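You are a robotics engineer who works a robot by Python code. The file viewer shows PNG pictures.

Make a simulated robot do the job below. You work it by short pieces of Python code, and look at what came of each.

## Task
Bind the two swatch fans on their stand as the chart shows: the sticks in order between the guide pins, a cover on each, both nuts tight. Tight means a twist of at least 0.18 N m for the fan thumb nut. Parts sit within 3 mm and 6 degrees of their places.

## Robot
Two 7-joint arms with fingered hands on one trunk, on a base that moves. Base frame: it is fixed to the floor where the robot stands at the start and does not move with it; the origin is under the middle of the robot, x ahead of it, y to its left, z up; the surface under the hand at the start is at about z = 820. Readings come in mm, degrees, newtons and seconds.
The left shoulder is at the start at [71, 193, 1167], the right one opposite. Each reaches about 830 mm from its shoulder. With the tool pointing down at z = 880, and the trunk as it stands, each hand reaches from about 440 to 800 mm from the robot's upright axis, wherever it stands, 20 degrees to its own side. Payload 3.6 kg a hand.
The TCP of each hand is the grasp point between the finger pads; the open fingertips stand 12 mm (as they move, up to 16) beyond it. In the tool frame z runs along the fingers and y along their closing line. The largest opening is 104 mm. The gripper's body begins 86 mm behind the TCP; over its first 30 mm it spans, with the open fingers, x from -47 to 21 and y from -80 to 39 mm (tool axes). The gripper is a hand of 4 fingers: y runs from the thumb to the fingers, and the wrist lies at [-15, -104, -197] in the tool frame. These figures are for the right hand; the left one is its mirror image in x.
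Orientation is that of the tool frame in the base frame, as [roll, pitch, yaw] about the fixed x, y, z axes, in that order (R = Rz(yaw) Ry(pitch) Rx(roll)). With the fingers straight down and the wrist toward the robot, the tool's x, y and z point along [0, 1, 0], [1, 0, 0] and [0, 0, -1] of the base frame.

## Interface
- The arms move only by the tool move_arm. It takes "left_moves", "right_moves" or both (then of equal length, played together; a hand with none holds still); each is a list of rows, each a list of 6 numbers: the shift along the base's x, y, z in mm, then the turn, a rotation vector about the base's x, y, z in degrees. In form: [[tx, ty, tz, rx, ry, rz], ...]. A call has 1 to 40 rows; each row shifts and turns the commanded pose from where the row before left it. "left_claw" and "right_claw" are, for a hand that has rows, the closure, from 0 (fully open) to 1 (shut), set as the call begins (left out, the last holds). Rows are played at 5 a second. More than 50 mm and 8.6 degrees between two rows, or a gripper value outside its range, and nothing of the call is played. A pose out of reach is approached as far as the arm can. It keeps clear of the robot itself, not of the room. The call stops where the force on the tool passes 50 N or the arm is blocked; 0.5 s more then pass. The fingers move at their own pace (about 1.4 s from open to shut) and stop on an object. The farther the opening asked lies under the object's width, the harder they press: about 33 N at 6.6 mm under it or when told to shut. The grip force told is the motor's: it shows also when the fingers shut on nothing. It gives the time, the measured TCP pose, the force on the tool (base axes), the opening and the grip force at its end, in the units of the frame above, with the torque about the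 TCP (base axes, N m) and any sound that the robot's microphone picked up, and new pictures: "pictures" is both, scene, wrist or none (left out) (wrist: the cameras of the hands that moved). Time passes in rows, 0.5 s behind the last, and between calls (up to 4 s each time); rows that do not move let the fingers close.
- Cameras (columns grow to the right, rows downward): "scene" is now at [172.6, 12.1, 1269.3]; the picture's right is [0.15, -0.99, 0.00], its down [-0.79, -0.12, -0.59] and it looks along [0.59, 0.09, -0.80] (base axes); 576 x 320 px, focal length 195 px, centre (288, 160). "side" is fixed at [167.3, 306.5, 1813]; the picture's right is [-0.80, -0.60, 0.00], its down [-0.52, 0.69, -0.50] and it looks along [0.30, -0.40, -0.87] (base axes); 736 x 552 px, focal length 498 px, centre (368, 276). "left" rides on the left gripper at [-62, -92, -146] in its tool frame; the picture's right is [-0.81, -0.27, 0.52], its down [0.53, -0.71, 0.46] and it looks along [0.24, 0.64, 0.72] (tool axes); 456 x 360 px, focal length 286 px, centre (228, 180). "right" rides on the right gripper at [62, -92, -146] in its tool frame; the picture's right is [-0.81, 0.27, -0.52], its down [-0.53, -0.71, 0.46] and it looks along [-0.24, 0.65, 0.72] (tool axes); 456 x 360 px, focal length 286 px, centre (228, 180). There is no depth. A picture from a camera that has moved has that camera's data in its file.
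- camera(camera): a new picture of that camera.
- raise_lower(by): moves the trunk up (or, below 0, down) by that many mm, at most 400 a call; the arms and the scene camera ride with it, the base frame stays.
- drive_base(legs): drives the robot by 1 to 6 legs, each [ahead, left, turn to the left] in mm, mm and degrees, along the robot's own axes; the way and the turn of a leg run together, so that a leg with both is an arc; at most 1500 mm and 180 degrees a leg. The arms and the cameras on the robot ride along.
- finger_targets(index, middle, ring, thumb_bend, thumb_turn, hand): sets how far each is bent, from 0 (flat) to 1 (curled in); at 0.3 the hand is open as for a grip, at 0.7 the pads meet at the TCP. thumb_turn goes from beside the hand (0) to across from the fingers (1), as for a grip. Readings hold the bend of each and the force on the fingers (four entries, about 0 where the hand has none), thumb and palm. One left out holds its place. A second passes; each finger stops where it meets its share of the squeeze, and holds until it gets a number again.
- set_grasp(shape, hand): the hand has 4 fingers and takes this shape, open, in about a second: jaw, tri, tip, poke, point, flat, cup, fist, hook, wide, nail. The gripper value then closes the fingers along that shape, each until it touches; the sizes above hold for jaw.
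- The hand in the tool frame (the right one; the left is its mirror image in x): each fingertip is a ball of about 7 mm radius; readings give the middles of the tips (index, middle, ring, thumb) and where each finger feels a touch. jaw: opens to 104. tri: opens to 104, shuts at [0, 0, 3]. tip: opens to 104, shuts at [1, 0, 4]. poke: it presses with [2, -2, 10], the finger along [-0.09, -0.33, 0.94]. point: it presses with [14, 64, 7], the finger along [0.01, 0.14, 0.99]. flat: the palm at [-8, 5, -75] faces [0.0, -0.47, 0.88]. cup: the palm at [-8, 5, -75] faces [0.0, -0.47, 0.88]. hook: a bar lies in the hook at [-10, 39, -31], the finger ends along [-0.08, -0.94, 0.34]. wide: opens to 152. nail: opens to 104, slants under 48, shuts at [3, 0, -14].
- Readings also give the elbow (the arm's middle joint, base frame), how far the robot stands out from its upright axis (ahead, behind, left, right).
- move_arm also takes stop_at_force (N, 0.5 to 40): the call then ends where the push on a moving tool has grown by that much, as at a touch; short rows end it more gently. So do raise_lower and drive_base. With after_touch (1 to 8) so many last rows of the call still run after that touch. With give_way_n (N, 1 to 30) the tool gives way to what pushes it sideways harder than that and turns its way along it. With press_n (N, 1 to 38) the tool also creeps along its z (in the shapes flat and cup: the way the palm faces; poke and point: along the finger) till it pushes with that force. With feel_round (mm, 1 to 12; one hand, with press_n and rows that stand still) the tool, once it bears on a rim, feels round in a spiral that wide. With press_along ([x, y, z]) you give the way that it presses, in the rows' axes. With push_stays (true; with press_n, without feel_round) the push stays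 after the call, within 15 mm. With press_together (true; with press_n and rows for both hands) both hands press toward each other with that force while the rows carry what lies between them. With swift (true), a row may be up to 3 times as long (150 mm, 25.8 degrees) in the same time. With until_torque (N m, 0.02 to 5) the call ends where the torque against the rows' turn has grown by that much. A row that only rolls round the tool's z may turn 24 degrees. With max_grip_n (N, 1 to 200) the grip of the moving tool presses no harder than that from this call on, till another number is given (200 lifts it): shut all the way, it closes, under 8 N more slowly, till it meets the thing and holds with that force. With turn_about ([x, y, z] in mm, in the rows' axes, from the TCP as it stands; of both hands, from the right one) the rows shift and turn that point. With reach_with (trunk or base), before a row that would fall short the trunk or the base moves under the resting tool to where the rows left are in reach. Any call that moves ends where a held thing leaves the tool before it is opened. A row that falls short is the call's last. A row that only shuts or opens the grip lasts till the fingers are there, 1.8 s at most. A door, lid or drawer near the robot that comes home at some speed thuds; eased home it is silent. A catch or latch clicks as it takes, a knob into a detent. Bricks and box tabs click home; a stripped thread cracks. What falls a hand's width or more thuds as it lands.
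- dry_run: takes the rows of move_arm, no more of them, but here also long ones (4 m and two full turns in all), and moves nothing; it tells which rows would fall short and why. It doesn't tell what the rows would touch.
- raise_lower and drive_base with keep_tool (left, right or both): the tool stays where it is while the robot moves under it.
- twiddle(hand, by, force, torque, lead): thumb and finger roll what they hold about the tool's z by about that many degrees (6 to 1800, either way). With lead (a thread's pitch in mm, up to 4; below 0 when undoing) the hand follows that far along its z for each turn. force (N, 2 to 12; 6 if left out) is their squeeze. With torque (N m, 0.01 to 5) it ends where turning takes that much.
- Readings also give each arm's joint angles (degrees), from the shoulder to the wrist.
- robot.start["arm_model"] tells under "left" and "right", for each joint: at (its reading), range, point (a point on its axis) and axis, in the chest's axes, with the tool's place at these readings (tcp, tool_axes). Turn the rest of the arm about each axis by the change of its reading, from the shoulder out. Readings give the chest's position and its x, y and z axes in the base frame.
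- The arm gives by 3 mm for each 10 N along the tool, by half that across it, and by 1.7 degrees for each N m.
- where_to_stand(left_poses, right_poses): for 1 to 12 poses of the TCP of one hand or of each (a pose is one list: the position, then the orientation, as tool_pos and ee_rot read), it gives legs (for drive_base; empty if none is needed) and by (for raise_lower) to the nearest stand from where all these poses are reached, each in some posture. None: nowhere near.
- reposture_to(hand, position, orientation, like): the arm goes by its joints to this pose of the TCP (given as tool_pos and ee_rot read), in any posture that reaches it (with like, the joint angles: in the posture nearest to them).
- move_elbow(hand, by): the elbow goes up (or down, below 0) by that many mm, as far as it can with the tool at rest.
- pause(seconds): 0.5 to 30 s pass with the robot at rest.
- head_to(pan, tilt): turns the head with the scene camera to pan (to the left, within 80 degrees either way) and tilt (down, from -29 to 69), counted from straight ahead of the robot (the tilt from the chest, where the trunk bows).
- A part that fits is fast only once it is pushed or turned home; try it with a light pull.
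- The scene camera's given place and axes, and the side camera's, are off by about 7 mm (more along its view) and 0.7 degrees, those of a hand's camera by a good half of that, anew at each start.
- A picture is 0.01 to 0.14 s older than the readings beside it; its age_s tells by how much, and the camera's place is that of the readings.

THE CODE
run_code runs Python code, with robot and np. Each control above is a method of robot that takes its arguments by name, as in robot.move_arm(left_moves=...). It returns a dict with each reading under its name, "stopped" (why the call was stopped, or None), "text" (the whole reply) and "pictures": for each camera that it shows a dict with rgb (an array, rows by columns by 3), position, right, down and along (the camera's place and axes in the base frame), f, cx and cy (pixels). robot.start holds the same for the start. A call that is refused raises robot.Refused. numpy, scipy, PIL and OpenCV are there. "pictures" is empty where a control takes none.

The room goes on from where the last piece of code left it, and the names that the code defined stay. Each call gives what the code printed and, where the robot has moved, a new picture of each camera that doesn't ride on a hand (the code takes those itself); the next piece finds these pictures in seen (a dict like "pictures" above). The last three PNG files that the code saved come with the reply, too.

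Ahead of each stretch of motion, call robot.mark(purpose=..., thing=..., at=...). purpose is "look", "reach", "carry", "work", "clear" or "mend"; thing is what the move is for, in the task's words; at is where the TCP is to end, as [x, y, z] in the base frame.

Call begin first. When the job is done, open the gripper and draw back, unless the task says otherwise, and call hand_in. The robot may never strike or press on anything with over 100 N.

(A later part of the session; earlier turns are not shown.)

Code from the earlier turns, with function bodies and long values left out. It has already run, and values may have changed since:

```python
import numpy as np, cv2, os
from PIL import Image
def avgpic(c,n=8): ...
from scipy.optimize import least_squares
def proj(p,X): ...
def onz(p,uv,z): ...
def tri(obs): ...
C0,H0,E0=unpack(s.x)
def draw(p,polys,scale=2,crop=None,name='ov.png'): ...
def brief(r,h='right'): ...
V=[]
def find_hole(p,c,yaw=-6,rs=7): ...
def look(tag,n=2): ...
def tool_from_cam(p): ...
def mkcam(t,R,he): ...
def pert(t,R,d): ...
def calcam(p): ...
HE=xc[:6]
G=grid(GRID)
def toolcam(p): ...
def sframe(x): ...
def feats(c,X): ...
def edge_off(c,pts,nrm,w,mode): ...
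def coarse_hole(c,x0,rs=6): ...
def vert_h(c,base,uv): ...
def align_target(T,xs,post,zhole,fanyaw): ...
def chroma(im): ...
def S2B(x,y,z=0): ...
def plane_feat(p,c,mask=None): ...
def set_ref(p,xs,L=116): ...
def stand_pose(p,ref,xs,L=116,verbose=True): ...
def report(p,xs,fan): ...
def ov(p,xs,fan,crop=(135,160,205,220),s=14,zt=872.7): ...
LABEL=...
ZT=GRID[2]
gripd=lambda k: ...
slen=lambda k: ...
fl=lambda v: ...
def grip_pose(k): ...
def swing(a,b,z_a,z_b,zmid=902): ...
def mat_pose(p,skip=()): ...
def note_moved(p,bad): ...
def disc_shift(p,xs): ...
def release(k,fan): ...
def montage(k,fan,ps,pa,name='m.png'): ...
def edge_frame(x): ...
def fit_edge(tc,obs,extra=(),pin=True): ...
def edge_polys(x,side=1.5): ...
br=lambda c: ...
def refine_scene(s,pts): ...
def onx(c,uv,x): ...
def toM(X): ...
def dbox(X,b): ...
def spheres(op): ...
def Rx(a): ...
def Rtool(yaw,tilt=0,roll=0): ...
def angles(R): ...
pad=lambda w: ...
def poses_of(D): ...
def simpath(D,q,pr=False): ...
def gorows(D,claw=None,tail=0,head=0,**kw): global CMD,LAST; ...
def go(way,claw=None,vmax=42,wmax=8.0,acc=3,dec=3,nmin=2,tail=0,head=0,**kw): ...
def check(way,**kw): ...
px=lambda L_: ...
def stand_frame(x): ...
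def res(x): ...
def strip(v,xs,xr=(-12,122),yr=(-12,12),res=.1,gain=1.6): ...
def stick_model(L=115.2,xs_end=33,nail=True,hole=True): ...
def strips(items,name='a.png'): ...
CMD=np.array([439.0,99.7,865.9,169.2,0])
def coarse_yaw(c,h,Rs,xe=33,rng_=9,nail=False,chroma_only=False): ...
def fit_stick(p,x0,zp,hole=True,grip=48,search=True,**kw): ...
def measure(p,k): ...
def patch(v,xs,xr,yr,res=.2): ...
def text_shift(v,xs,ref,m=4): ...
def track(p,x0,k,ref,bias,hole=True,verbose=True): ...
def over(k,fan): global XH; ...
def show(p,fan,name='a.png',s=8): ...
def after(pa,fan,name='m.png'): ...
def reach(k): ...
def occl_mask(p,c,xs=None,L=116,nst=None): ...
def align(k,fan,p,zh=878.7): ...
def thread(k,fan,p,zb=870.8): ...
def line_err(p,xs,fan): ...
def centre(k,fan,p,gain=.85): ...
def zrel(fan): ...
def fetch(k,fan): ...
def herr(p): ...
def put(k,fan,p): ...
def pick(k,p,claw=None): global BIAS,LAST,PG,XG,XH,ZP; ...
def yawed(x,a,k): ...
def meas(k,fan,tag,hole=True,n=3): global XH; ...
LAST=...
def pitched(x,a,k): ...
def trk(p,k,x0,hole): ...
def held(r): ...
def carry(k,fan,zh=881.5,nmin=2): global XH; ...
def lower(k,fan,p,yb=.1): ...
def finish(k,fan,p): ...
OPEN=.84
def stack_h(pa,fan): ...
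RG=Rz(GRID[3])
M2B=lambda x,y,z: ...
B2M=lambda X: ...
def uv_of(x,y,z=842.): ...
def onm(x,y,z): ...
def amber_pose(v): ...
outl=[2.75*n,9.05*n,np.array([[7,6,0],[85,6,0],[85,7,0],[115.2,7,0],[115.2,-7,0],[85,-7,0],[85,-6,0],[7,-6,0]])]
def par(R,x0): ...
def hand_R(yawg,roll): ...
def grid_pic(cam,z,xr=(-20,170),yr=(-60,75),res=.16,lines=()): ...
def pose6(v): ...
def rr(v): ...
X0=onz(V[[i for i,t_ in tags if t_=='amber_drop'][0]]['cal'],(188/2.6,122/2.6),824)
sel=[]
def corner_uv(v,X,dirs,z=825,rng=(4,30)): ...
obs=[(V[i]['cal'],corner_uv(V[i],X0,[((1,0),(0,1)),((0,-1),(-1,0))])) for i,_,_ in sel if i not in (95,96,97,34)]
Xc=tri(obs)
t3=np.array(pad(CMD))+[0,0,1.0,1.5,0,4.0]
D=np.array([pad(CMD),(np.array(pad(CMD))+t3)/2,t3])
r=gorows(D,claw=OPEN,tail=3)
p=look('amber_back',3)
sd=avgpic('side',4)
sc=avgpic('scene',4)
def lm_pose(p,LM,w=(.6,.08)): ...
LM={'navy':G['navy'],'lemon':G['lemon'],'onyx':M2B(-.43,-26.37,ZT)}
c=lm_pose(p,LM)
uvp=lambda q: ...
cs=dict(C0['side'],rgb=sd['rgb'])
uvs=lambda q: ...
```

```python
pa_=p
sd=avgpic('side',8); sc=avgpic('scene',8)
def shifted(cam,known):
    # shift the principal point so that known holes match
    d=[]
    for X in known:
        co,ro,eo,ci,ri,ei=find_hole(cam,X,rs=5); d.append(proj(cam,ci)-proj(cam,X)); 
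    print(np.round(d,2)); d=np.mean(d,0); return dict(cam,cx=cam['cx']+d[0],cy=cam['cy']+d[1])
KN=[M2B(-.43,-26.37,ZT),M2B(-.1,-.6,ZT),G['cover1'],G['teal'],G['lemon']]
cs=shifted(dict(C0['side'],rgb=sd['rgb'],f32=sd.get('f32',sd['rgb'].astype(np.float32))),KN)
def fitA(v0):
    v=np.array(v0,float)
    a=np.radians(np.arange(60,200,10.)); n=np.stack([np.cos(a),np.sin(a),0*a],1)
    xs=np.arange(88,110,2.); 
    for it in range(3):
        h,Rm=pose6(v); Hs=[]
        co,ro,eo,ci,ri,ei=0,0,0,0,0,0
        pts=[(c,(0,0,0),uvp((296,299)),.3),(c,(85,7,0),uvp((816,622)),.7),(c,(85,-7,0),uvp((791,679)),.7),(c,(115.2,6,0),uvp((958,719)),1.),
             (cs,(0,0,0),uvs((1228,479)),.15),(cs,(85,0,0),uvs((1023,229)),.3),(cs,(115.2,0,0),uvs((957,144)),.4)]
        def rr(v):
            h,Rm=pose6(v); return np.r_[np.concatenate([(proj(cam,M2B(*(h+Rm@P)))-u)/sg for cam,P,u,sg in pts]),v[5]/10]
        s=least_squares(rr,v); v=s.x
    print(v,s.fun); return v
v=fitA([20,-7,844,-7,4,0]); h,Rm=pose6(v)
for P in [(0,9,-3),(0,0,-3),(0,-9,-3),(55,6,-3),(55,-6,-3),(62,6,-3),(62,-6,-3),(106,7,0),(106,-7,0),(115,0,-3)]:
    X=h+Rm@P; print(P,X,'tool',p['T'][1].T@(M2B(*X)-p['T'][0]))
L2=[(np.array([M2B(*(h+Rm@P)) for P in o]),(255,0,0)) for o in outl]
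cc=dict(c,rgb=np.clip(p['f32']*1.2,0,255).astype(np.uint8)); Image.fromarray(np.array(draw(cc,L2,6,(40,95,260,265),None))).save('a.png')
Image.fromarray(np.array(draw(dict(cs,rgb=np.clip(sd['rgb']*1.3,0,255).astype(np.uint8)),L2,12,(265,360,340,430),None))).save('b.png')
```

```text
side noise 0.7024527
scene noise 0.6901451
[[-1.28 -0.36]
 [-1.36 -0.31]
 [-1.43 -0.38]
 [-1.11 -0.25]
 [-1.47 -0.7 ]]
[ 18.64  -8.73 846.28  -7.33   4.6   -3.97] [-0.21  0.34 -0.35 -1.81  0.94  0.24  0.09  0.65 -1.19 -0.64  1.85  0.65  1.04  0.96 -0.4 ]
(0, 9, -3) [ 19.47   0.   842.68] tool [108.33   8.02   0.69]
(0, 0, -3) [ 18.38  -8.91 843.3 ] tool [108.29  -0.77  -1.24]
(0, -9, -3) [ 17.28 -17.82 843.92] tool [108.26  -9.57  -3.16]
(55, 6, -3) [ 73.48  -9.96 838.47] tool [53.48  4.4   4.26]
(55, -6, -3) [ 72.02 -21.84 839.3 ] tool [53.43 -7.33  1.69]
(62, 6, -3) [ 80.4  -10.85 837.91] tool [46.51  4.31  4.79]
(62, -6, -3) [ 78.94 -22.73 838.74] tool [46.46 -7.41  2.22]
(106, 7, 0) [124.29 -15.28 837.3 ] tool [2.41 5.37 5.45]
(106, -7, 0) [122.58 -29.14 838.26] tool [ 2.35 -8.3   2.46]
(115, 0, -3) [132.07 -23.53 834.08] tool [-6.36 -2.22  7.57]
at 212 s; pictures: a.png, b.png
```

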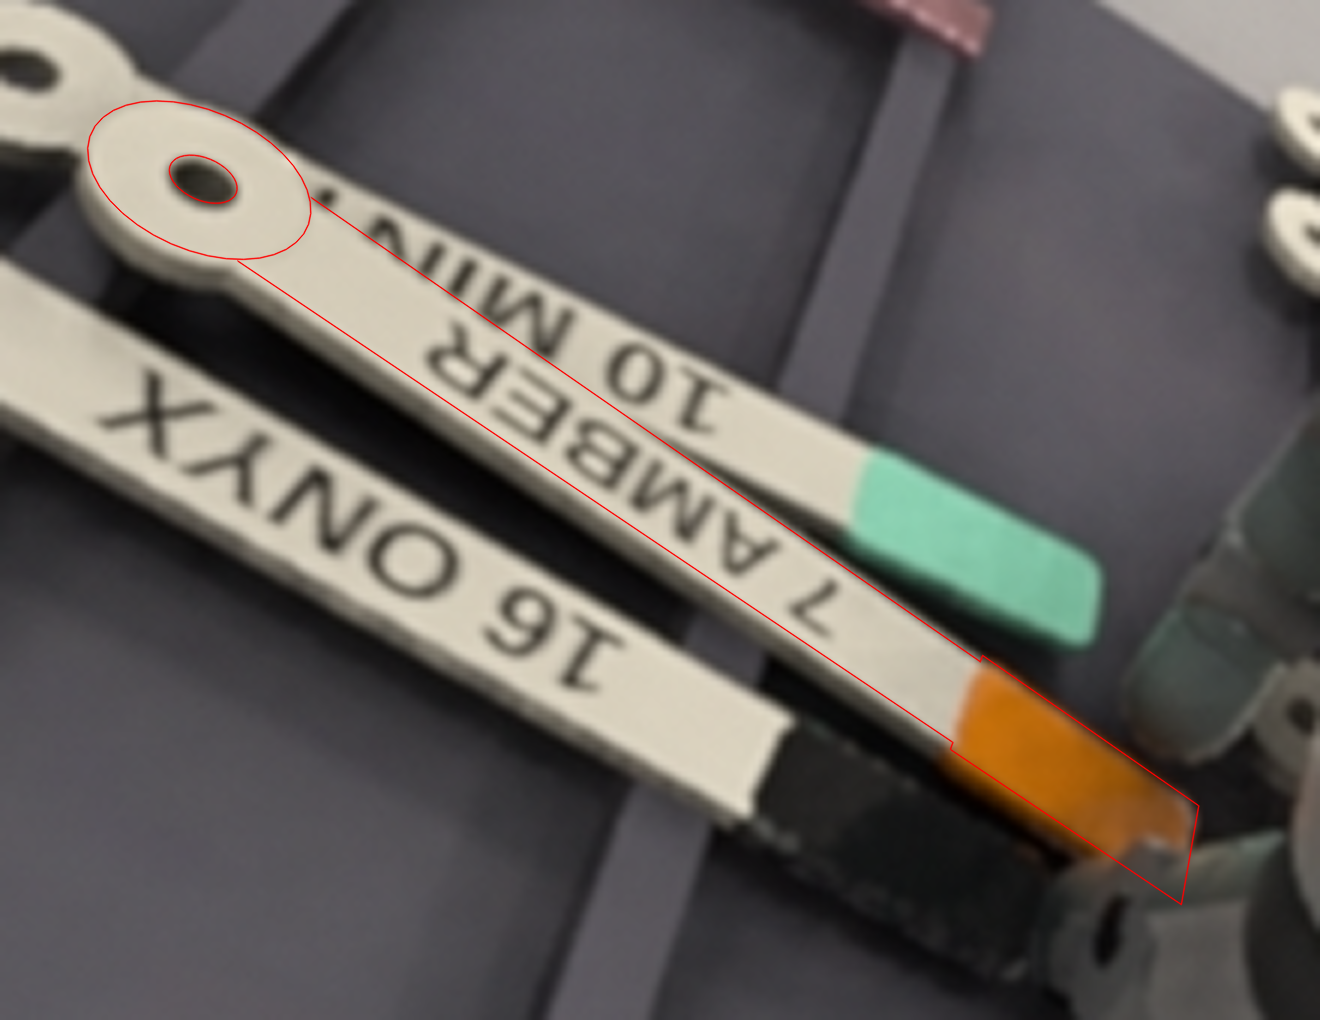

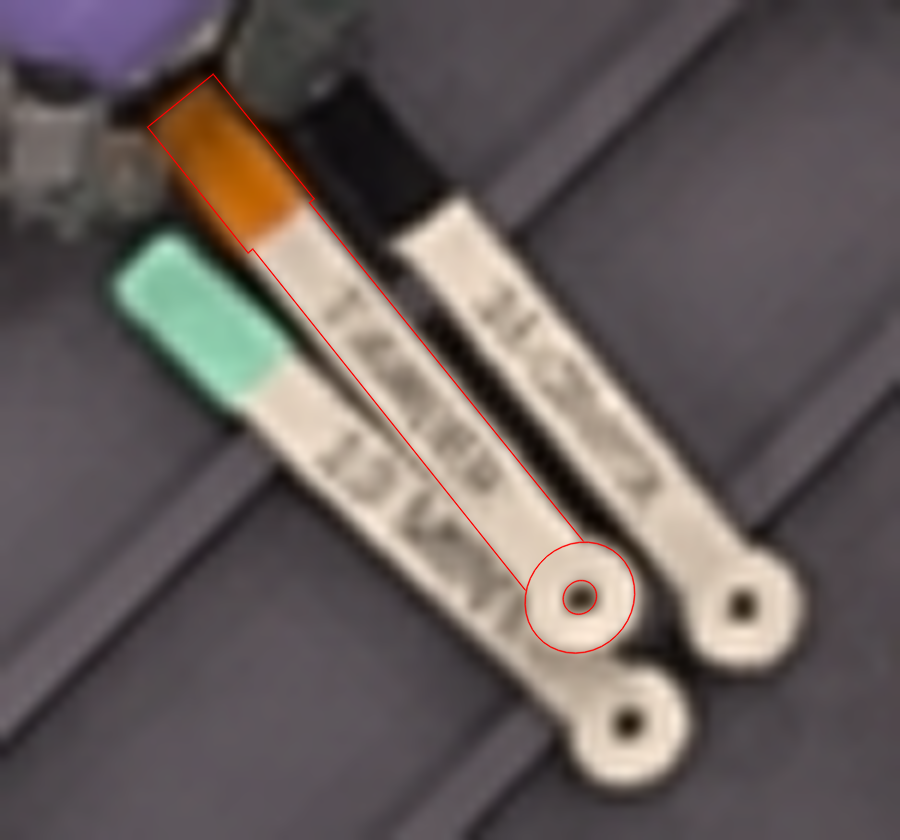

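```python
# mint's right top edge from the hand picture
mh=B2M(onz(c,uvp((176,226)),ZT)); ml=B2M(onz(c,uvp((746,479)),ZT)); ml2=B2M(onz(c,uvp((560,387)),ZT)); print(mh,ml,ml2)
myaw=np.arctan2(ml[1]-7.0-mh[1],ml[0]-mh[0]); print('mint yaw',np.degrees(myaw))
uv6=lambda q:np.array([q[0]/6+40,q[1]/6+95])
print('gap start on mint plane',B2M(onz(c,uv6((672,448)),ZT)),'rail far edge',B2M(onz(c,uv6((840,425)),837)),B2M(onz(c,uv6((700,700)),837)),B2M(onz(c,uv6((668,880)),837)))
def fitB(v0,usecon=True):
    pts=[(c,(0,0,0),uvp((296,299)),.3),(c,(85,7,0),uvp((816,622)),.8),(c,(85,-7,0),uvp((791,679)),1.2),(c,(115.2,6,0),uvp((958,719)),1.2),
         (cs,(0,0,0),uvs((1228,479)),.15),(cs,(85,0,0),uvs((1023,229)),.3),(cs,(115.2,0,0),uvs((957,144)),.4)]
    h,Rm=pose6(v0); xs=np.arange(14,80,3.); E=[]
    for P,N,w in [(np.stack([np.arange(58,82,2.),0*np.arange(58,82,2.)+6.05,0*np.arange(58,82,2.)],1),(0,1,0),1.6),(np.stack([xs,0*xs-6.05,0*xs-3],1),(0,-1,0),2.0)]:
        X=np.array([M2B(*(h+Rm@q_)) for q_ in P]); Nn=np.tile(RG@Rm@N,(len(P),1)); e,mx=edge_off(c,X,Nn,w,'mag'); E.append((P,np.atleast_2d(proj(c,X+Nn*e[:,None])))); print('edge',e.round(1))
    def rr(v,show=False):
        h,Rm=pose6(v); out=[(proj(cam,M2B(*(h+Rm@P)))-u)/sg for cam,P,u,sg in pts]
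        for P,u in E:
            a_,b_=proj(c,M2B(*(h+Rm@P[0]))),proj(c,M2B(*(h+Rm@P[-1]))); n_=np.array([a_[1]-b_[1],b_[0]-a_[0]]); n_/=np.linalg.norm(n_); out.append((u-a_)@n_/1.2)
        nm=np.array([-np.sin(myaw),np.cos(myaw),0]); L0=h+Rm@[0,6,-3]; s1=(-6-(L0-mh)@nm)/(Rm[:,0]@nm); z1=(L0+s1*Rm[:,0])[2]
        zs=[(h+Rm@[0,y,-3]+(81.7-(h+Rm@[0,y,-3])[0])/Rm[0,0]*Rm[:,0])[2] for y in (6,-6)]
        if show: print('cross s',s1,'z',z1,'rail',zs)
        return np.r_[np.concatenate(out),np.array([(z1-840)/.2,(min(zs)-837)/.2])*usecon,v[5]/15]
    s=least_squares(rr,v0,loss='soft_l1'); rr(s.x,True); print(s.x,'cost',s.cost,s.fun[:14].round(1)); return s.x
for uc in (False,True):
    v2=fitB([18.6,-8.7,846.3,-7.3,5,2],uc); h,Rm=pose6(v2)
    for P in [(106,7,0),(106,-7,0)]:
        X=h+Rm@P; print(P,X,'tool',p['T'][1].T@(M2B(*X)-p['T'][0]))
```

```text
[ -0.16  -0.39 839.95] [ 86.11   7.13 839.95] [ 53.52   6.21 839.95]
mint yaw 0.3446761027084627
gap start on mint plane [ 65.63  -6.68 839.95] rail far edge [ 81.87  10.68 837.  ] [ 77.32 -31.21 837.  ] [ 79.89 -49.87 837.  ]
edge [-0.2 -0.2 -0.1 -0.1 -0.  -0.1  0.  -0.   0.   0.1  0.   0.1]
edge [ 0.5  0.5  0.5  0.4 -1.6  0.3  0.4  0.3  0.3  0.2  0.2  0.2  0.1  0.1 -1.6 -1.7 -1.6 -0.2 -0.  -0.1 -0.1 -0.1]
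cross s 25.866334138574565 z 841.072680502915 rail [np.float64(838.0987822881891), np.float64(838.0864696415936)]
[ 18.62  -8.75 846.17  -7.41   4.56  -0.53] cost 10.207917227418495 [-0.6  0.8  0.  -1.8  0.1  0.6  0.3  0.5 -1.1 -0.5  2.1  0.6  1.2  0.8]
(106, 7, 0) [124.3  -15.43 837.68] tool [2.38 5.28 5.05]
(106, -7, 0) [122.5  -29.32 837.81] tool [ 2.41 -8.55  2.88]
edge [-0.2 -0.2 -0.1 -0.1 -0.  -0.1  0.  -0.   0.   0.1  0.   0.1]
edge [ 0.5  0.5  0.5  0.4 -1.6  0.3  0.4  0.3  0.3  0.2  0.2  0.2  0.1  0.1 -1.6 -1.7 -1.6 -0.2 -0.  -0.1 -0.1 -0.1]
cross s 29.745231753682997 z 840.1325592643263 rail [np.float64(837.2690470875035), np.float64(837.0734976841269)]
[ 18.7   -8.52 845.63  -6.95   4.91   0.33] cost 12.88098761700946 [ 0.   2.5 -0.5 -2.1 -0.2  0.4 -0.3  0.  -1.6  0.4  1.1  2.   0.3  2.2]
(106, 7, 0) [124.39 -14.35 836.6 ] tool [2.42 6.19 6.28]
(106, -7, 0) [122.69 -28.24 836.52] tool [ 2.36 -7.67  4.31]
at 212 s; pictures: none, as the robot has not moved
```

```python
print(B2M(p['T'][0]),CMD)
Rn=hand_R(-7.0,0); C_=M2B(125.2,-21.9,835.5); tn=C_-Rn@np.array([.6,0,2.75]); off=CMD[:3]-p['T'][0]; print(off,tn)
t2=np.r_[tn+off,par(Rn,CMD[3:])]; print(t2-CMD)
r=go([t2],vmax=1.5,wmax=2.2,acc=1,dec=2,tail=1,stop_at_force=2); brief(r); print(r.get('right_touch'))
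p=look('at_amber3',3); c=lm_pose(p,LM); print(tn-p['T'][0], r['right_tool_pos'], tool_from_cam(p)[0],CMD)
h,Rm=pose6((v2+np.array([18.62,-8.75,846.17,-7.41,4.56,-.53]))/2); L2=[(np.array([M2B(*(h+Rm@P)) for P in o]),(255,0,0)) for o in outl]
cc=dict(c,rgb=np.clip(p['f32']*1.2,0,255).astype(np.uint8)); Image.fromarray(np.array(draw(cc,L2,4,(0,70,300,290),None))).save('a.png')
```

```text
[125.92 -21.64 841.9 ] [517.71 142.89 842.57 166.56   0.    -8.  ]
[ 0.3  -0.17  0.67] [517.25 142.74 838.25]
[-0.16 -0.31 -3.65  0.5  -0.    8.  ]
STOPPED stopped in row 6 (right hand): the force on the tool changed by as much as was asked; the commanded pose now lies on the row's line, as far along as the tool got
t 214.1 stop stopped in row 6 (right hand): the force on the tool changed by as much as was asked; the commanded pose now lies on the row's line, as far along as the tool got pos [519.3, 142.7, 838.6] rot [179.3, 0.1, 167.2] F [0.6, 0.2, -0.6] w 17.6 g 0.0
  q [125.3, 54.0, -124.3, 109.9, 55.6, -29.1, 42.7] elb [518.1, -219.3, 1172.7] tips [[2.0, 15.3, 3.8], [-9.3, -3.5, -47.0], [-25.3, -6.9, -54.9], [-0.4, -16.2, 3.1]] ff [0.0, 0.1, 0.0, 0.0, 0.1, 0.1]
None
navy r 9.37 e 0.12 [1.3  0.36]
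lemon r 9.67 e 0.11 [1.43 0.68]
onyx r 9.25 e 0.28 [0.45 0.81]
fit [-0.62 -0.09 -0.47  0.02 -0.03  0.15] [ 0.13 -0.73 -0.59 -0.07  0.02  0.38]
[-1.28  0.48  0.  ] [519.3, 142.7, 838.6] [517.83 141.02 838.88] [517.55 142.57 838.92 167.06  -0.  ]
at 214 s; pictures: scene, side, a.png
```

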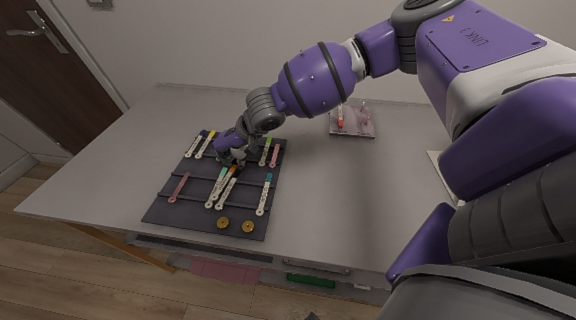

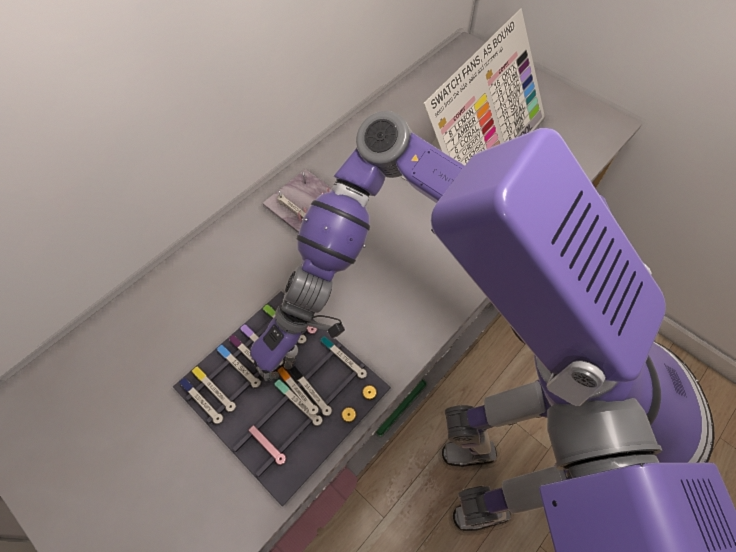

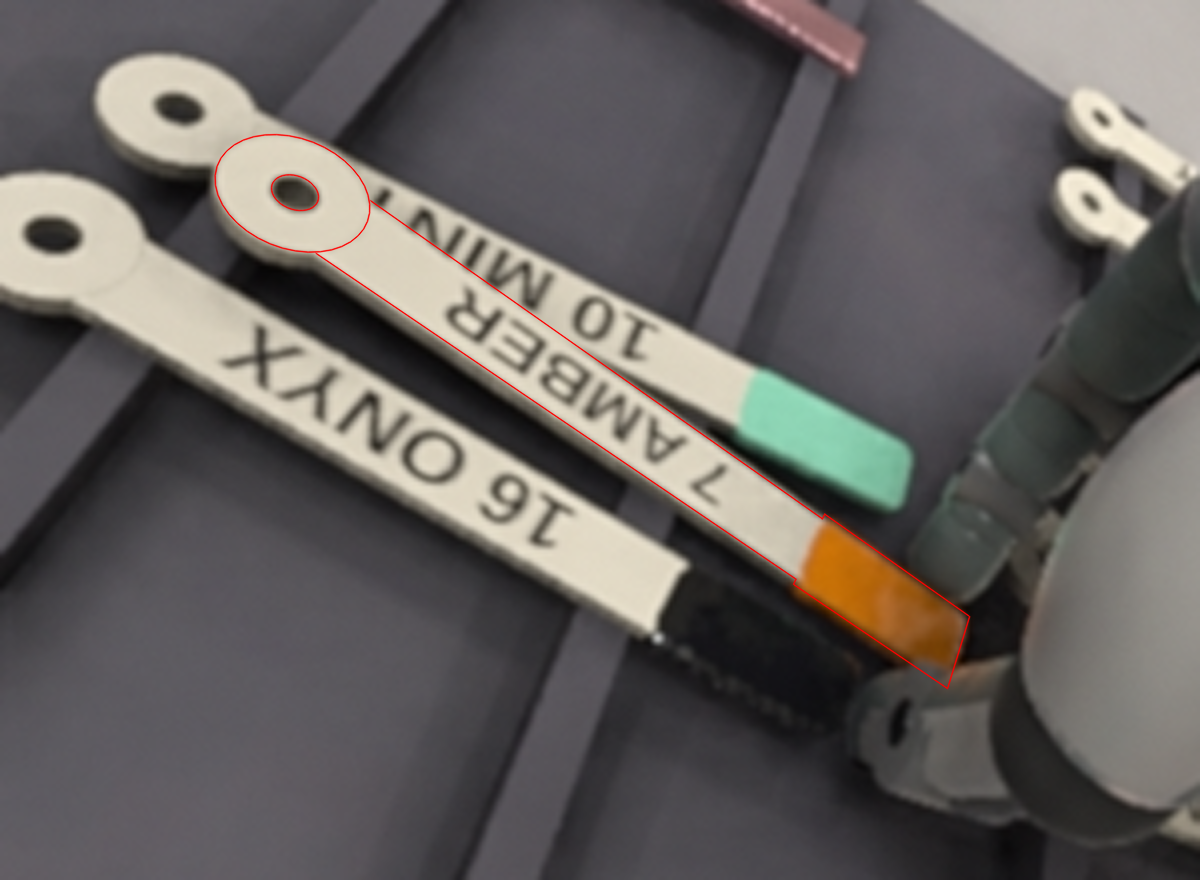

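```python
t2=np.array(pad(CMD))+[-1.2,.3,0,0,0,0]
r=gorows(np.array([pad(CMD),t2]),claw=1.0,tail=5,max_grip_n=7); brief(r); print(r.get('right_touch'),r.get('right_mean force'))
p=look('grip_amber3',3); c=lm_pose(p,LM); print(tn-p['T'][0])
cc=dict(c,rgb=np.clip(p['f32']*1.2,0,255).astype(np.uint8)); Image.fromarray(np.array(draw(cc,L2,4,(0,70,300,290),None))).save('a.png')
```

```text
t 215.7 stop None pos [516.7, 144.2, 839.0] rot [179.3, 0.1, 167.2] F [0.9, -0.7, 3.1] w 8.5 g 0.0
  q [125.2, 53.9, -124.1, 110.0, 55.3, -29.2, 43.0] elb [521.5, -217.8, 1174.0] tips [[0.9, 6.7, 2.2], [-9.2, -3.1, -54.4], [-25.0, -6.1, -63.0], [-0.5, -5.8, 1.8]] ff [2.5, 0.1, 0.1, 0.0, 2.9, 0.0]
[[2.2, 4.3, 5.9], None, None, [2.2, -3.2, 5.3]] [0.24, 0.09, 1.47]
navy r 9.37 e 0.12 [-0.06  1.07]
lemon r 9.69 e 0.13 [0.05 1.59]
onyx r 9.21 e 0.26 [-0.87  1.43]
fit [ 0.63 -0.74 -0.61  0.02 -0.04  0.08] [ 0.22 -1.11 -0.28  0.25  0.07  0.54]
[-0.08 -0.72  0.08]
at 216 s; pictures: scene, side, a.png
```

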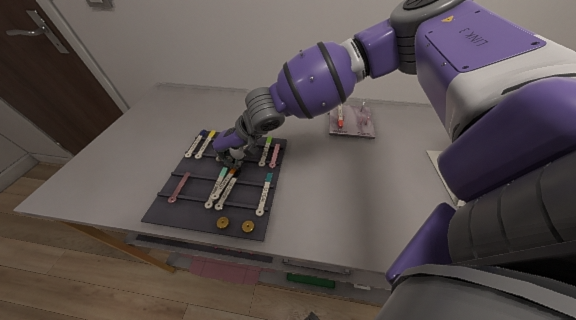

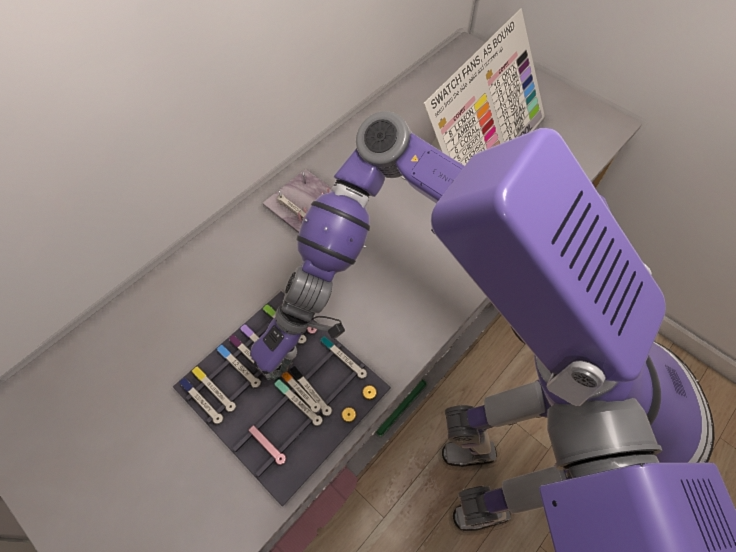

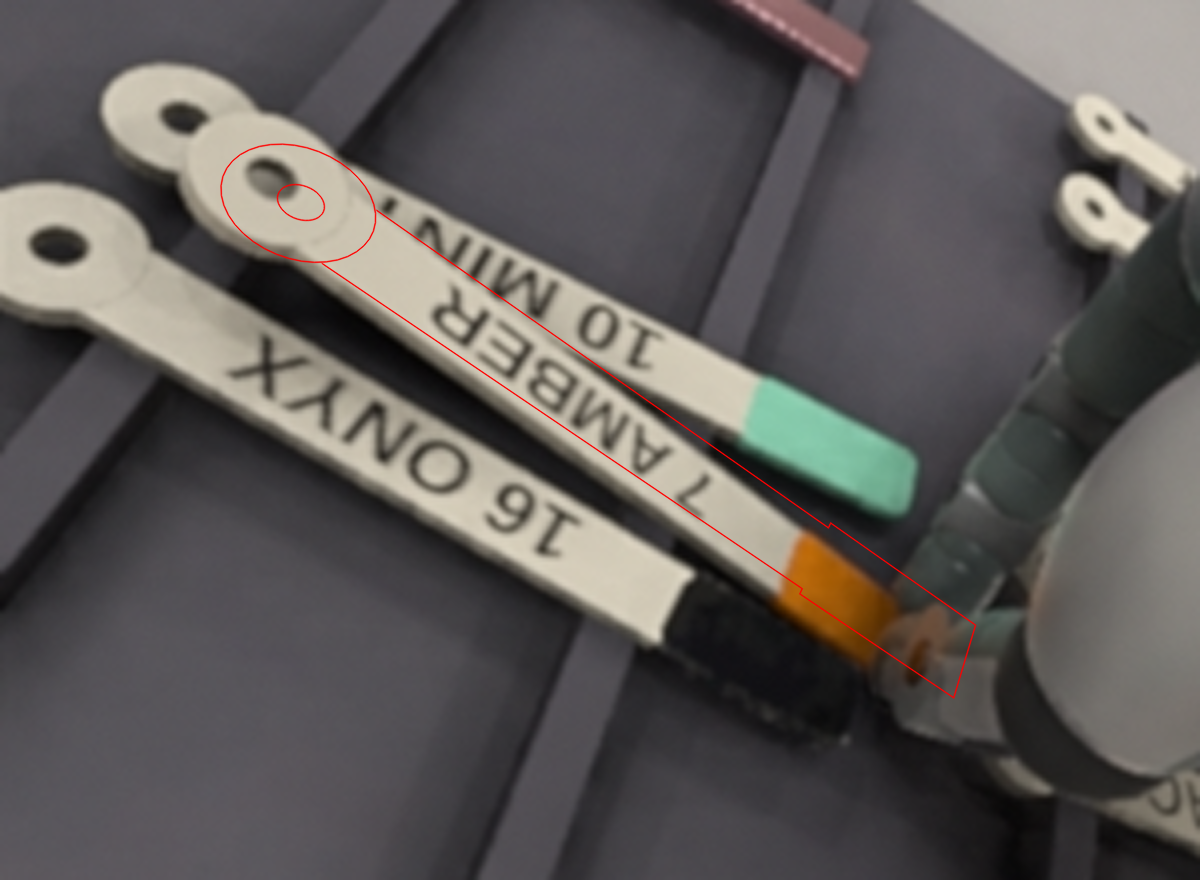

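```python
THB=np.array([-.3,-16.3,12.3]); Rd=hand_R(-4,6)
def thumb_pose(x,y,z): return np.r_[M2B(x,y,z)-Rd@THB,par(Rd,[170,0,-6])]
hv=thumb_pose(47,-32.3,840+9); print(hv)
c0=np.array(pad(CMD)); up=c0+[0,0,19,0,0,0]; mid=(up+hv)/2; mid[2]=865
check([up,mid,hv])
robot.mark(purpose='mend',thing=LABEL['onyx'],at=fl(thumb_pose(47,-32.3,840)[:3]))
r=go([up,mid,hv+[0,.8,-1,0,0,0]],claw=OPEN,head=2,vmax=14,wmax=4,acc=4,dec=3,tail=2); brief(r)
p=look('over_onyx',3); mat_pose(p); c=p['cal']; print(CMD[:3]-p['T'][0], r['right_tool_pos'], tool_from_cam(p)[0])
Image.fromarray(grid_pic(c,ZT,(-20,150),(-70,40),.15)).save('a.png')
sd=avgpic('side',4); sc=avgpic('scene',4)
Image.fromarray(np.hstack([cv2.resize(np.clip(sc['rgb'][140:220,190:280]*1.6,0,255).astype(np.uint8),None,fx=8,fy=8,interpolation=cv2.INTER_CUBIC),cv2.resize(np.clip(sd['rgb'][350:430,250:340]*1.5,0,255).astype(np.uint8),None,fx=8,fy=8,interpolation=cv2.INTER_CUBIC)])).save('b.png')
```

```text
[440.09 155.37 862.94 170.06   0.    -6.  ]
t 219.2 stop None pos [440.8, 156.0, 861.6] rot [173.1, -0.2, 170.2] F [0.4, 0.1, 0.5] w 16.3 g 0.0
  q [120.1, 55.4, -117.4, 124.7, 34.8, -37.1, 60.8] elb [517.9, -224.0, 1158.7] tips [[1.1, 14.0, 2.3], [-8.9, -3.5, -47.4], [-25.1, -6.7, -56.4], [0.2, -14.7, 2.9]] ff [0.1, 0.1, 0.0, 0.0, 0.0, 0.1]
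mat fit [ 0.44  0.25  0.17 -0.01 -0.02  0.01] n 2 off: {}
[-0.91 -0.09  0.34] [440.8, 156.0, 861.6] [439.11 155.22 861.19]
side noise 0.61410683
scene noise 0.60381263
at 219 s; pictures: scene, side, a.png, b.png
```

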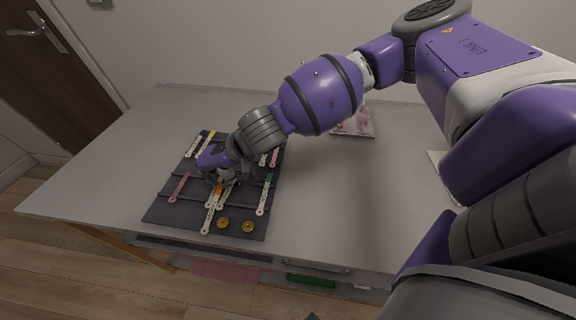

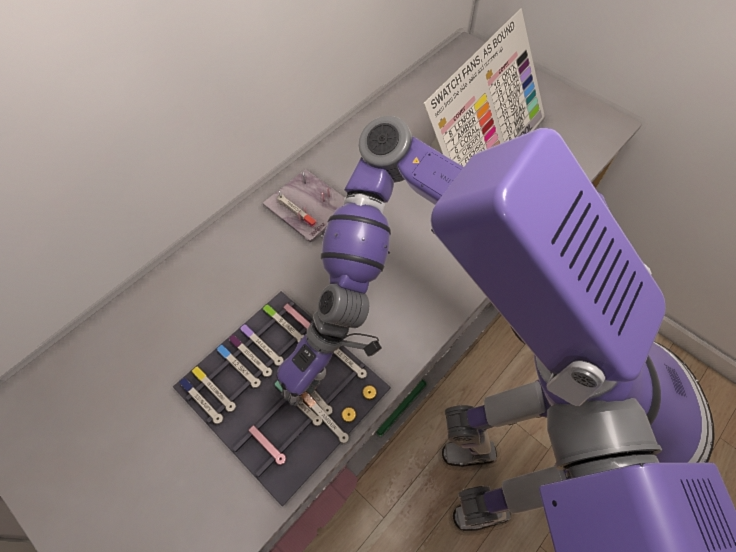

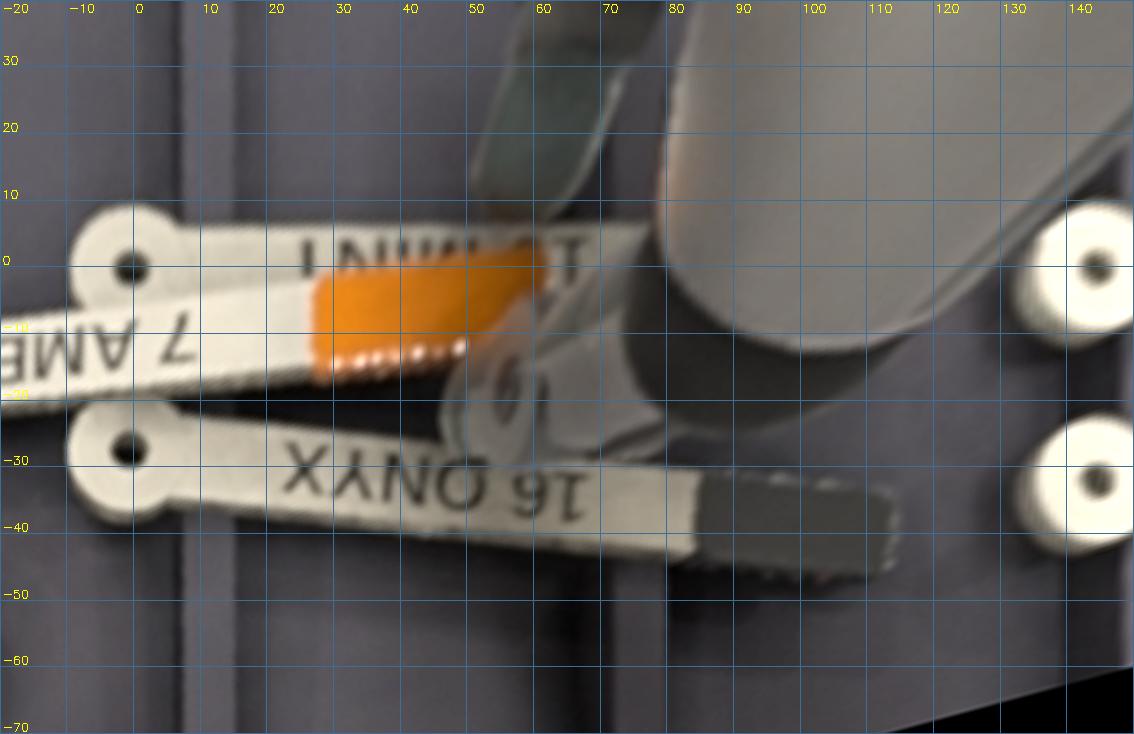

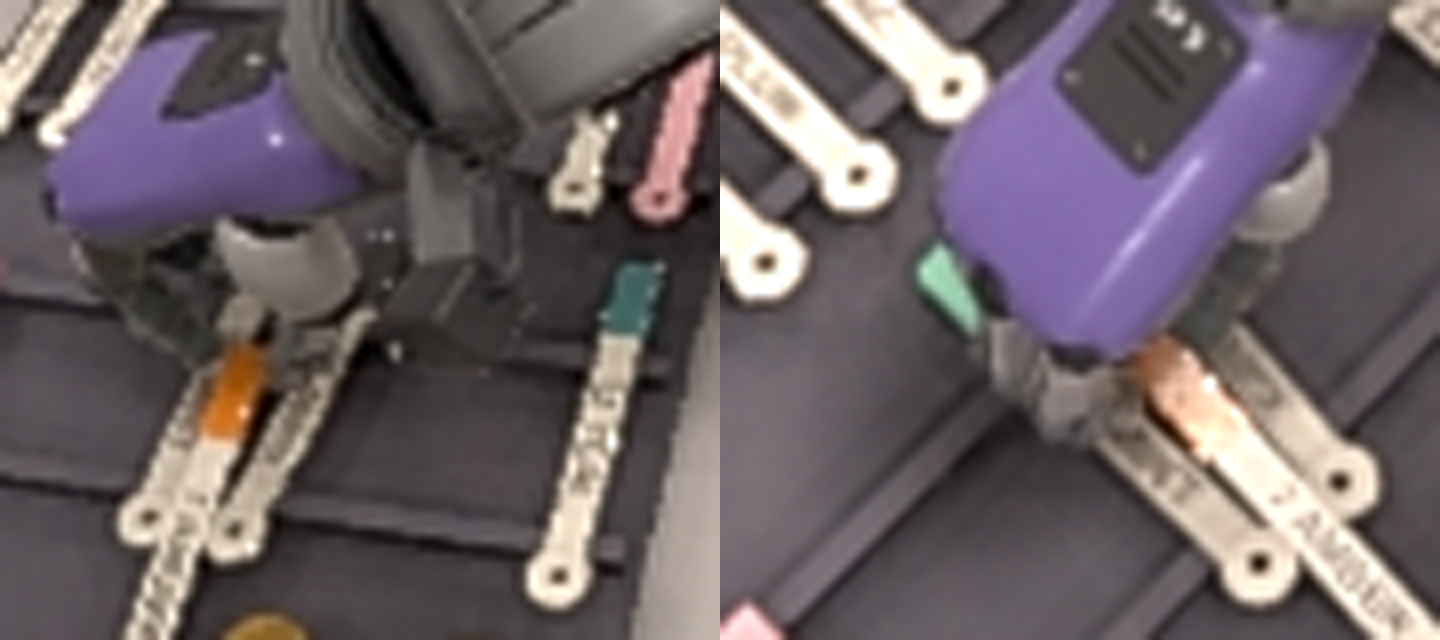

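```python
print(LAST['text'])
Image.fromarray(cv2.resize(np.clip(p['f32']*1.35,0,255).astype(np.uint8),None,fx=3,fy=3,interpolation=cv2.INTER_CUBIC)).save('a.png')
sd=avgpic('side',8); sc=avgpic('scene',8)
Image.fromarray(np.hstack([cv2.resize(np.clip(sc['rgb'][160:250,180:260]*1.6,0,255).astype(np.uint8),None,fx=9,fy=9,interpolation=cv2.INTER_CUBIC),cv2.resize(np.clip(sd['rgb'][370:460,280:370]*1.4,0,255).astype(np.uint8),None,fx=9,fy=9,interpolation=cv2.INTER_CUBIC)])).save('b.png')
```

```text
t: 219.2
left_tool_pos: [164.4, 466.6, 1017.0]
left_ee_rot: [-179.9, 0.0, 132.7]
left_ft_force: [-0.3, -1.0, 0.4]
left_mean force: [0.1, 0.28, 0.13]
left_wrist_torque: [-0.02, 0.01, -0.01]
left_width: 103.4
left_grasp_force: 0.1
left_shape: jaw
left_bend: [0.3, 0.3, 0.3, 0.3, 0.97]
left_finger forces: [0.1, 0.0, 0.1, 0.0, 0.0, 0.0]
left_fingertips: [[-6.2, 58.3, 2.6], [11.0, 58.2, 4.3], [28.7, 59.8, 0.8], [0.1, -59.6, 2.6]]
left_joint angles: [61.6, 63.7, -10.7, 123.4, 60.3, -92.9, 34.3]
left_elbow: [-166.6, 375.0, 1061.8]
right_tool_pos: [440.8, 156.0, 861.6]
right_ee_rot: [173.1, -0.2, 170.2]
right_ft_force: [0.4, 0.1, 0.5]
right_mean force: [-0.19, -0.29, -0.24]
right_wrist_torque: [-0.01, -0.01, -0.01]
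right_width: 16.3
right_grasp_force: 0.0
right_shape: tip
right_bend: [0.65, 0.94, 0.96, 0.64, 1.0]
right_finger forces: [0.1, 0.1, 0.0, 0.0, 0.0, 0.1]
right_fingertips: [[1.1, 14.0, 2.3], [-8.9, -3.5, -47.4], [-25.1, -6.7, -56.4], [0.2, -14.7, 2.9]]
right_joint angles: [120.1, 55.4, -117.4, 124.7, 34.8, -37.1, 60.8]
right_elbow: [517.9, -224.0, 1158.7]
right joints allow a turn about the tool's z of: [130.0, -20.0]
trunk travel left (down, up): [-399.0, 137.0]
robot x, y, heading: [25.9, -85.1, 42.7]
stands out: [555.0, 260.0, 548.0, 505.0]
chest position: [65.4, -51.7, 1174.8]
chest axes: [[0.6455, 0.5982, -0.4749], [-0.6797, 0.7335, 0.0], [0.3483, 0.3228, 0.8801]]
head pan, tilt: [-39.9, 50.0]
side noise 0.7030183
scene noise 0.69111747
at 219 s; pictures: a.png, b.png
```

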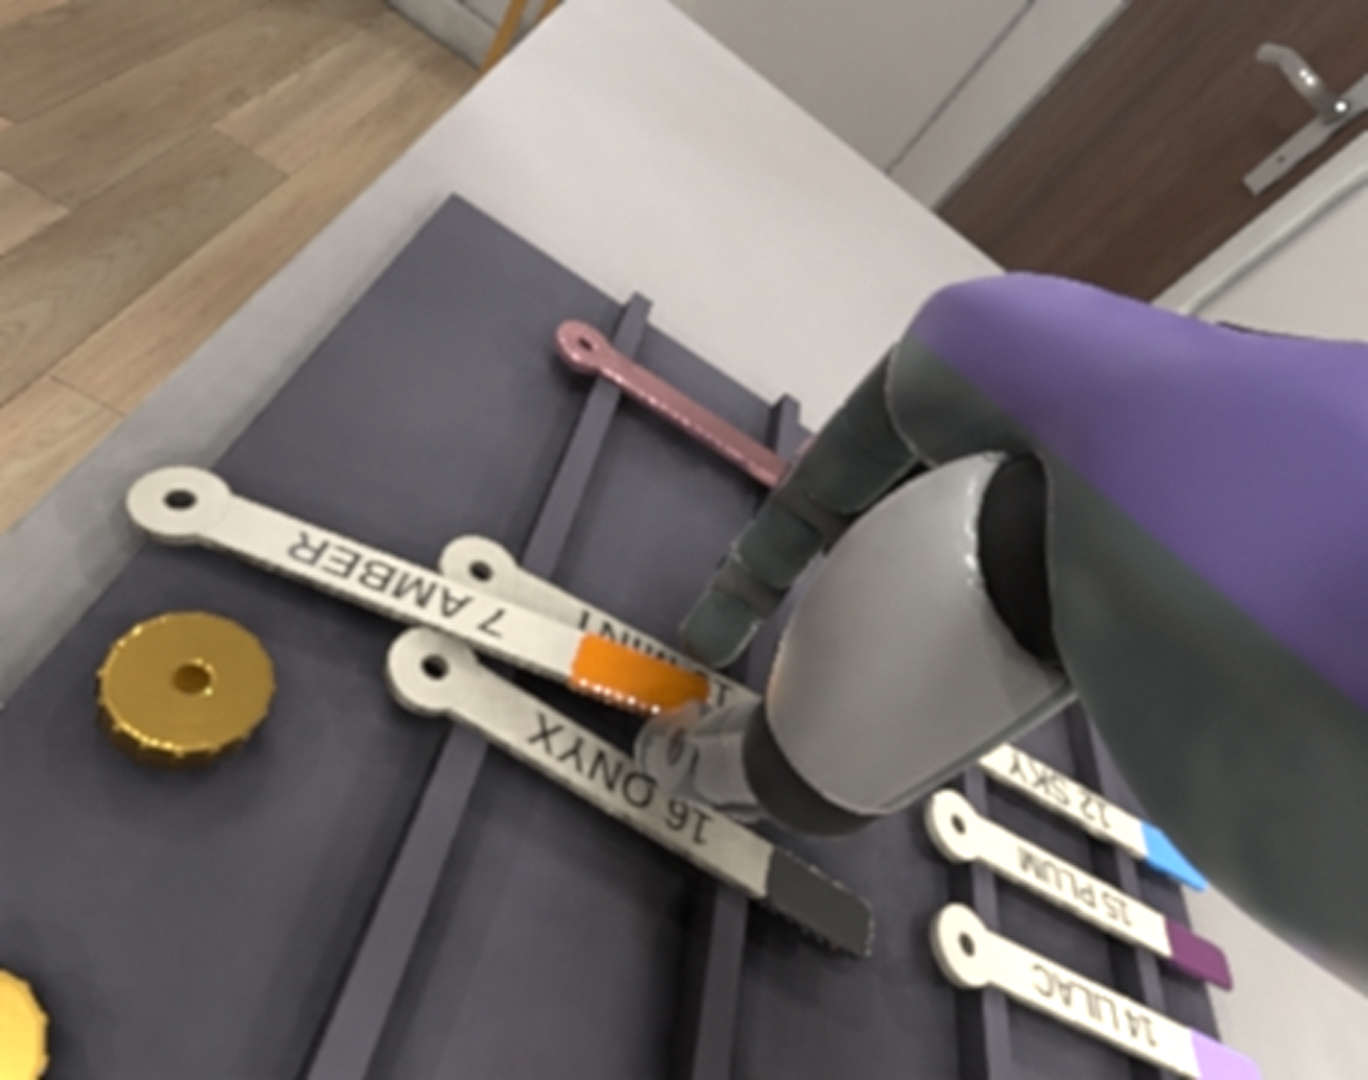

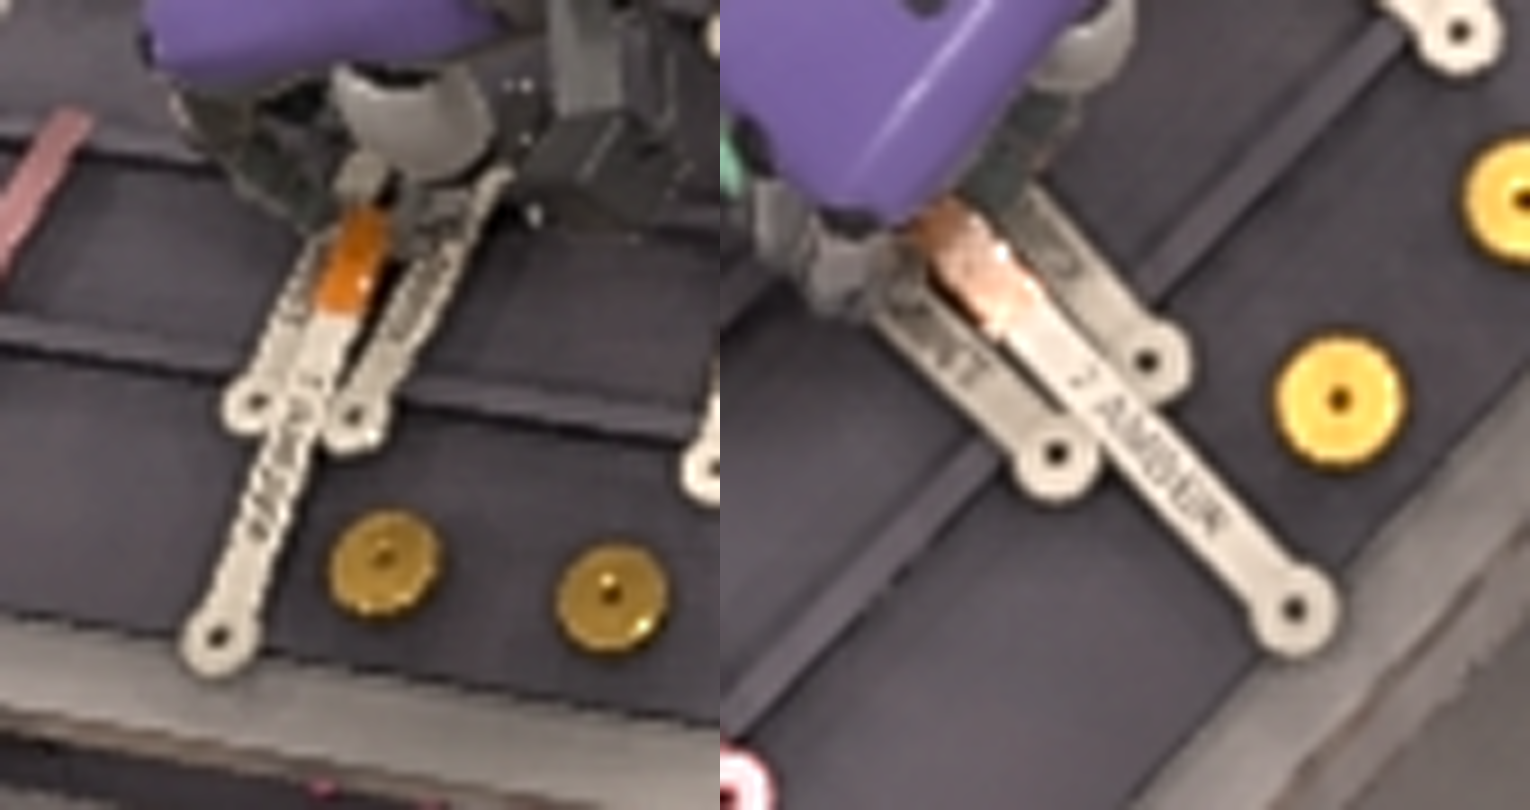

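```python
cs=shifted(dict(C0['side'],rgb=sd['rgb'],f32=sd.get('f32',sd['rgb'].astype(np.float32))),[G['cover1'],G['teal'],G['lemon']])
u3=lambda q:np.array(q)/3.; u9=lambda q:np.array([(q[0]-720)/9+280,q[1]/9+370])
for nm,a_,b_ in [('mint',(481,570),(1057,454)),('onyx',(433,665),(1147,362)),('amber',(180,498),(1294,609)),('nail start',(578,654),(1019,314)),('nutA',(194,676),(1340,399))]:
    X=tri([(c,u3(a_)),(cs,u9(b_))]); print(nm,B2M(X),X)
pts=[(c,(0,0,0),u3((180,497)),.3),(c,(85,7,0),u3((585,633)),.8),(c,(85,-7,0),u3((571,676)),1.),(c,(115.2,6,0),u3((711,677)),1.2),(cs,(0,0,0),u9((1294,609)),.15),(cs,(85,0,0),u9((1019,314)),.4)]
def rr(v):
    h,Rm=pose6(v); return np.r_[np.concatenate([(proj(cam,M2B(*(h+Rm@P)))-u)/sg for cam,P,u,sg in pts]),v[5]/10]
s=least_squares(rr,[-58,-15,830,0,-12,0]); print(s.x,s.fun.round(1)); h,Rm=pose6(s.x)
for P in [(-9,0,-3),(0,0,0),(50,0,-3),(60,0,-3),(108,7,0),(108,-7,0),(115,0,0)]:
    X=h+Rm@P; print(P,X,'tool',p['T'][1].T@(M2B(*X)-p['T'][0]))
L2=[(np.array([M2B(*(h+Rm@P)) for P in o]),(255,0,0)) for o in outl]
cc=dict(c,rgb=np.clip(p['f32']*1.2,0,255).astype(np.uint8)); Image.fromarray(np.array(draw(cc,L2,5,(20,140,290,290),None))).save('a.png')
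```

```text
[[-1.42 -0.39]
 [-1.11 -0.26]
 [-1.47 -0.71]]
mint [ -0.47  -0.25 840.25] [393.91 177.41 840.25]
onyx [ -1.04 -27.45 840.21] [390.53 150.41 840.21]
amber [-59.32 -12.46 830.94] [334.11 171.35 830.94]
nail start [ 24.68 -14.93 848.77] [417.4  160.21 848.77]
nutA [-37.19 -49.88 839.82] [352.25 131.84 839.82]
[-59.35 -12.61 831.42  -1.67 -12.25  -7.52] [ 1.2  0.1 -0.5 -1.6 -1.  -0.5 -0.4  1.4  1.1 -0.5  1.1  0.7 -0.8]
(-9, 0, -3) [-67.52 -12.76 826.61] tool [115.94  -8.43  34.62]
(0, 0, 0) [-59.35 -12.61 831.42] tool [107.82  -7.14  29.89]
(50, 0, -3) [ -9.89 -14.44 839.13] tool [58.37 -4.69 22.26]
(60, 0, -3) [ -0.12 -14.72 841.25] tool [48.61 -4.05 20.17]
(108, 7, 0) [ 46.54  -8.75 853.45] tool [2.5  6.48 9.  ]
(108, -7, 0) [ 45.75 -22.61 855.24] tool [ 2.36 -7.09  5.56]
(115, 0, 0) [ 52.98 -15.88 855.83] tool [-4.4   0.14  5.82]
at 219 s; pictures: a.png
```

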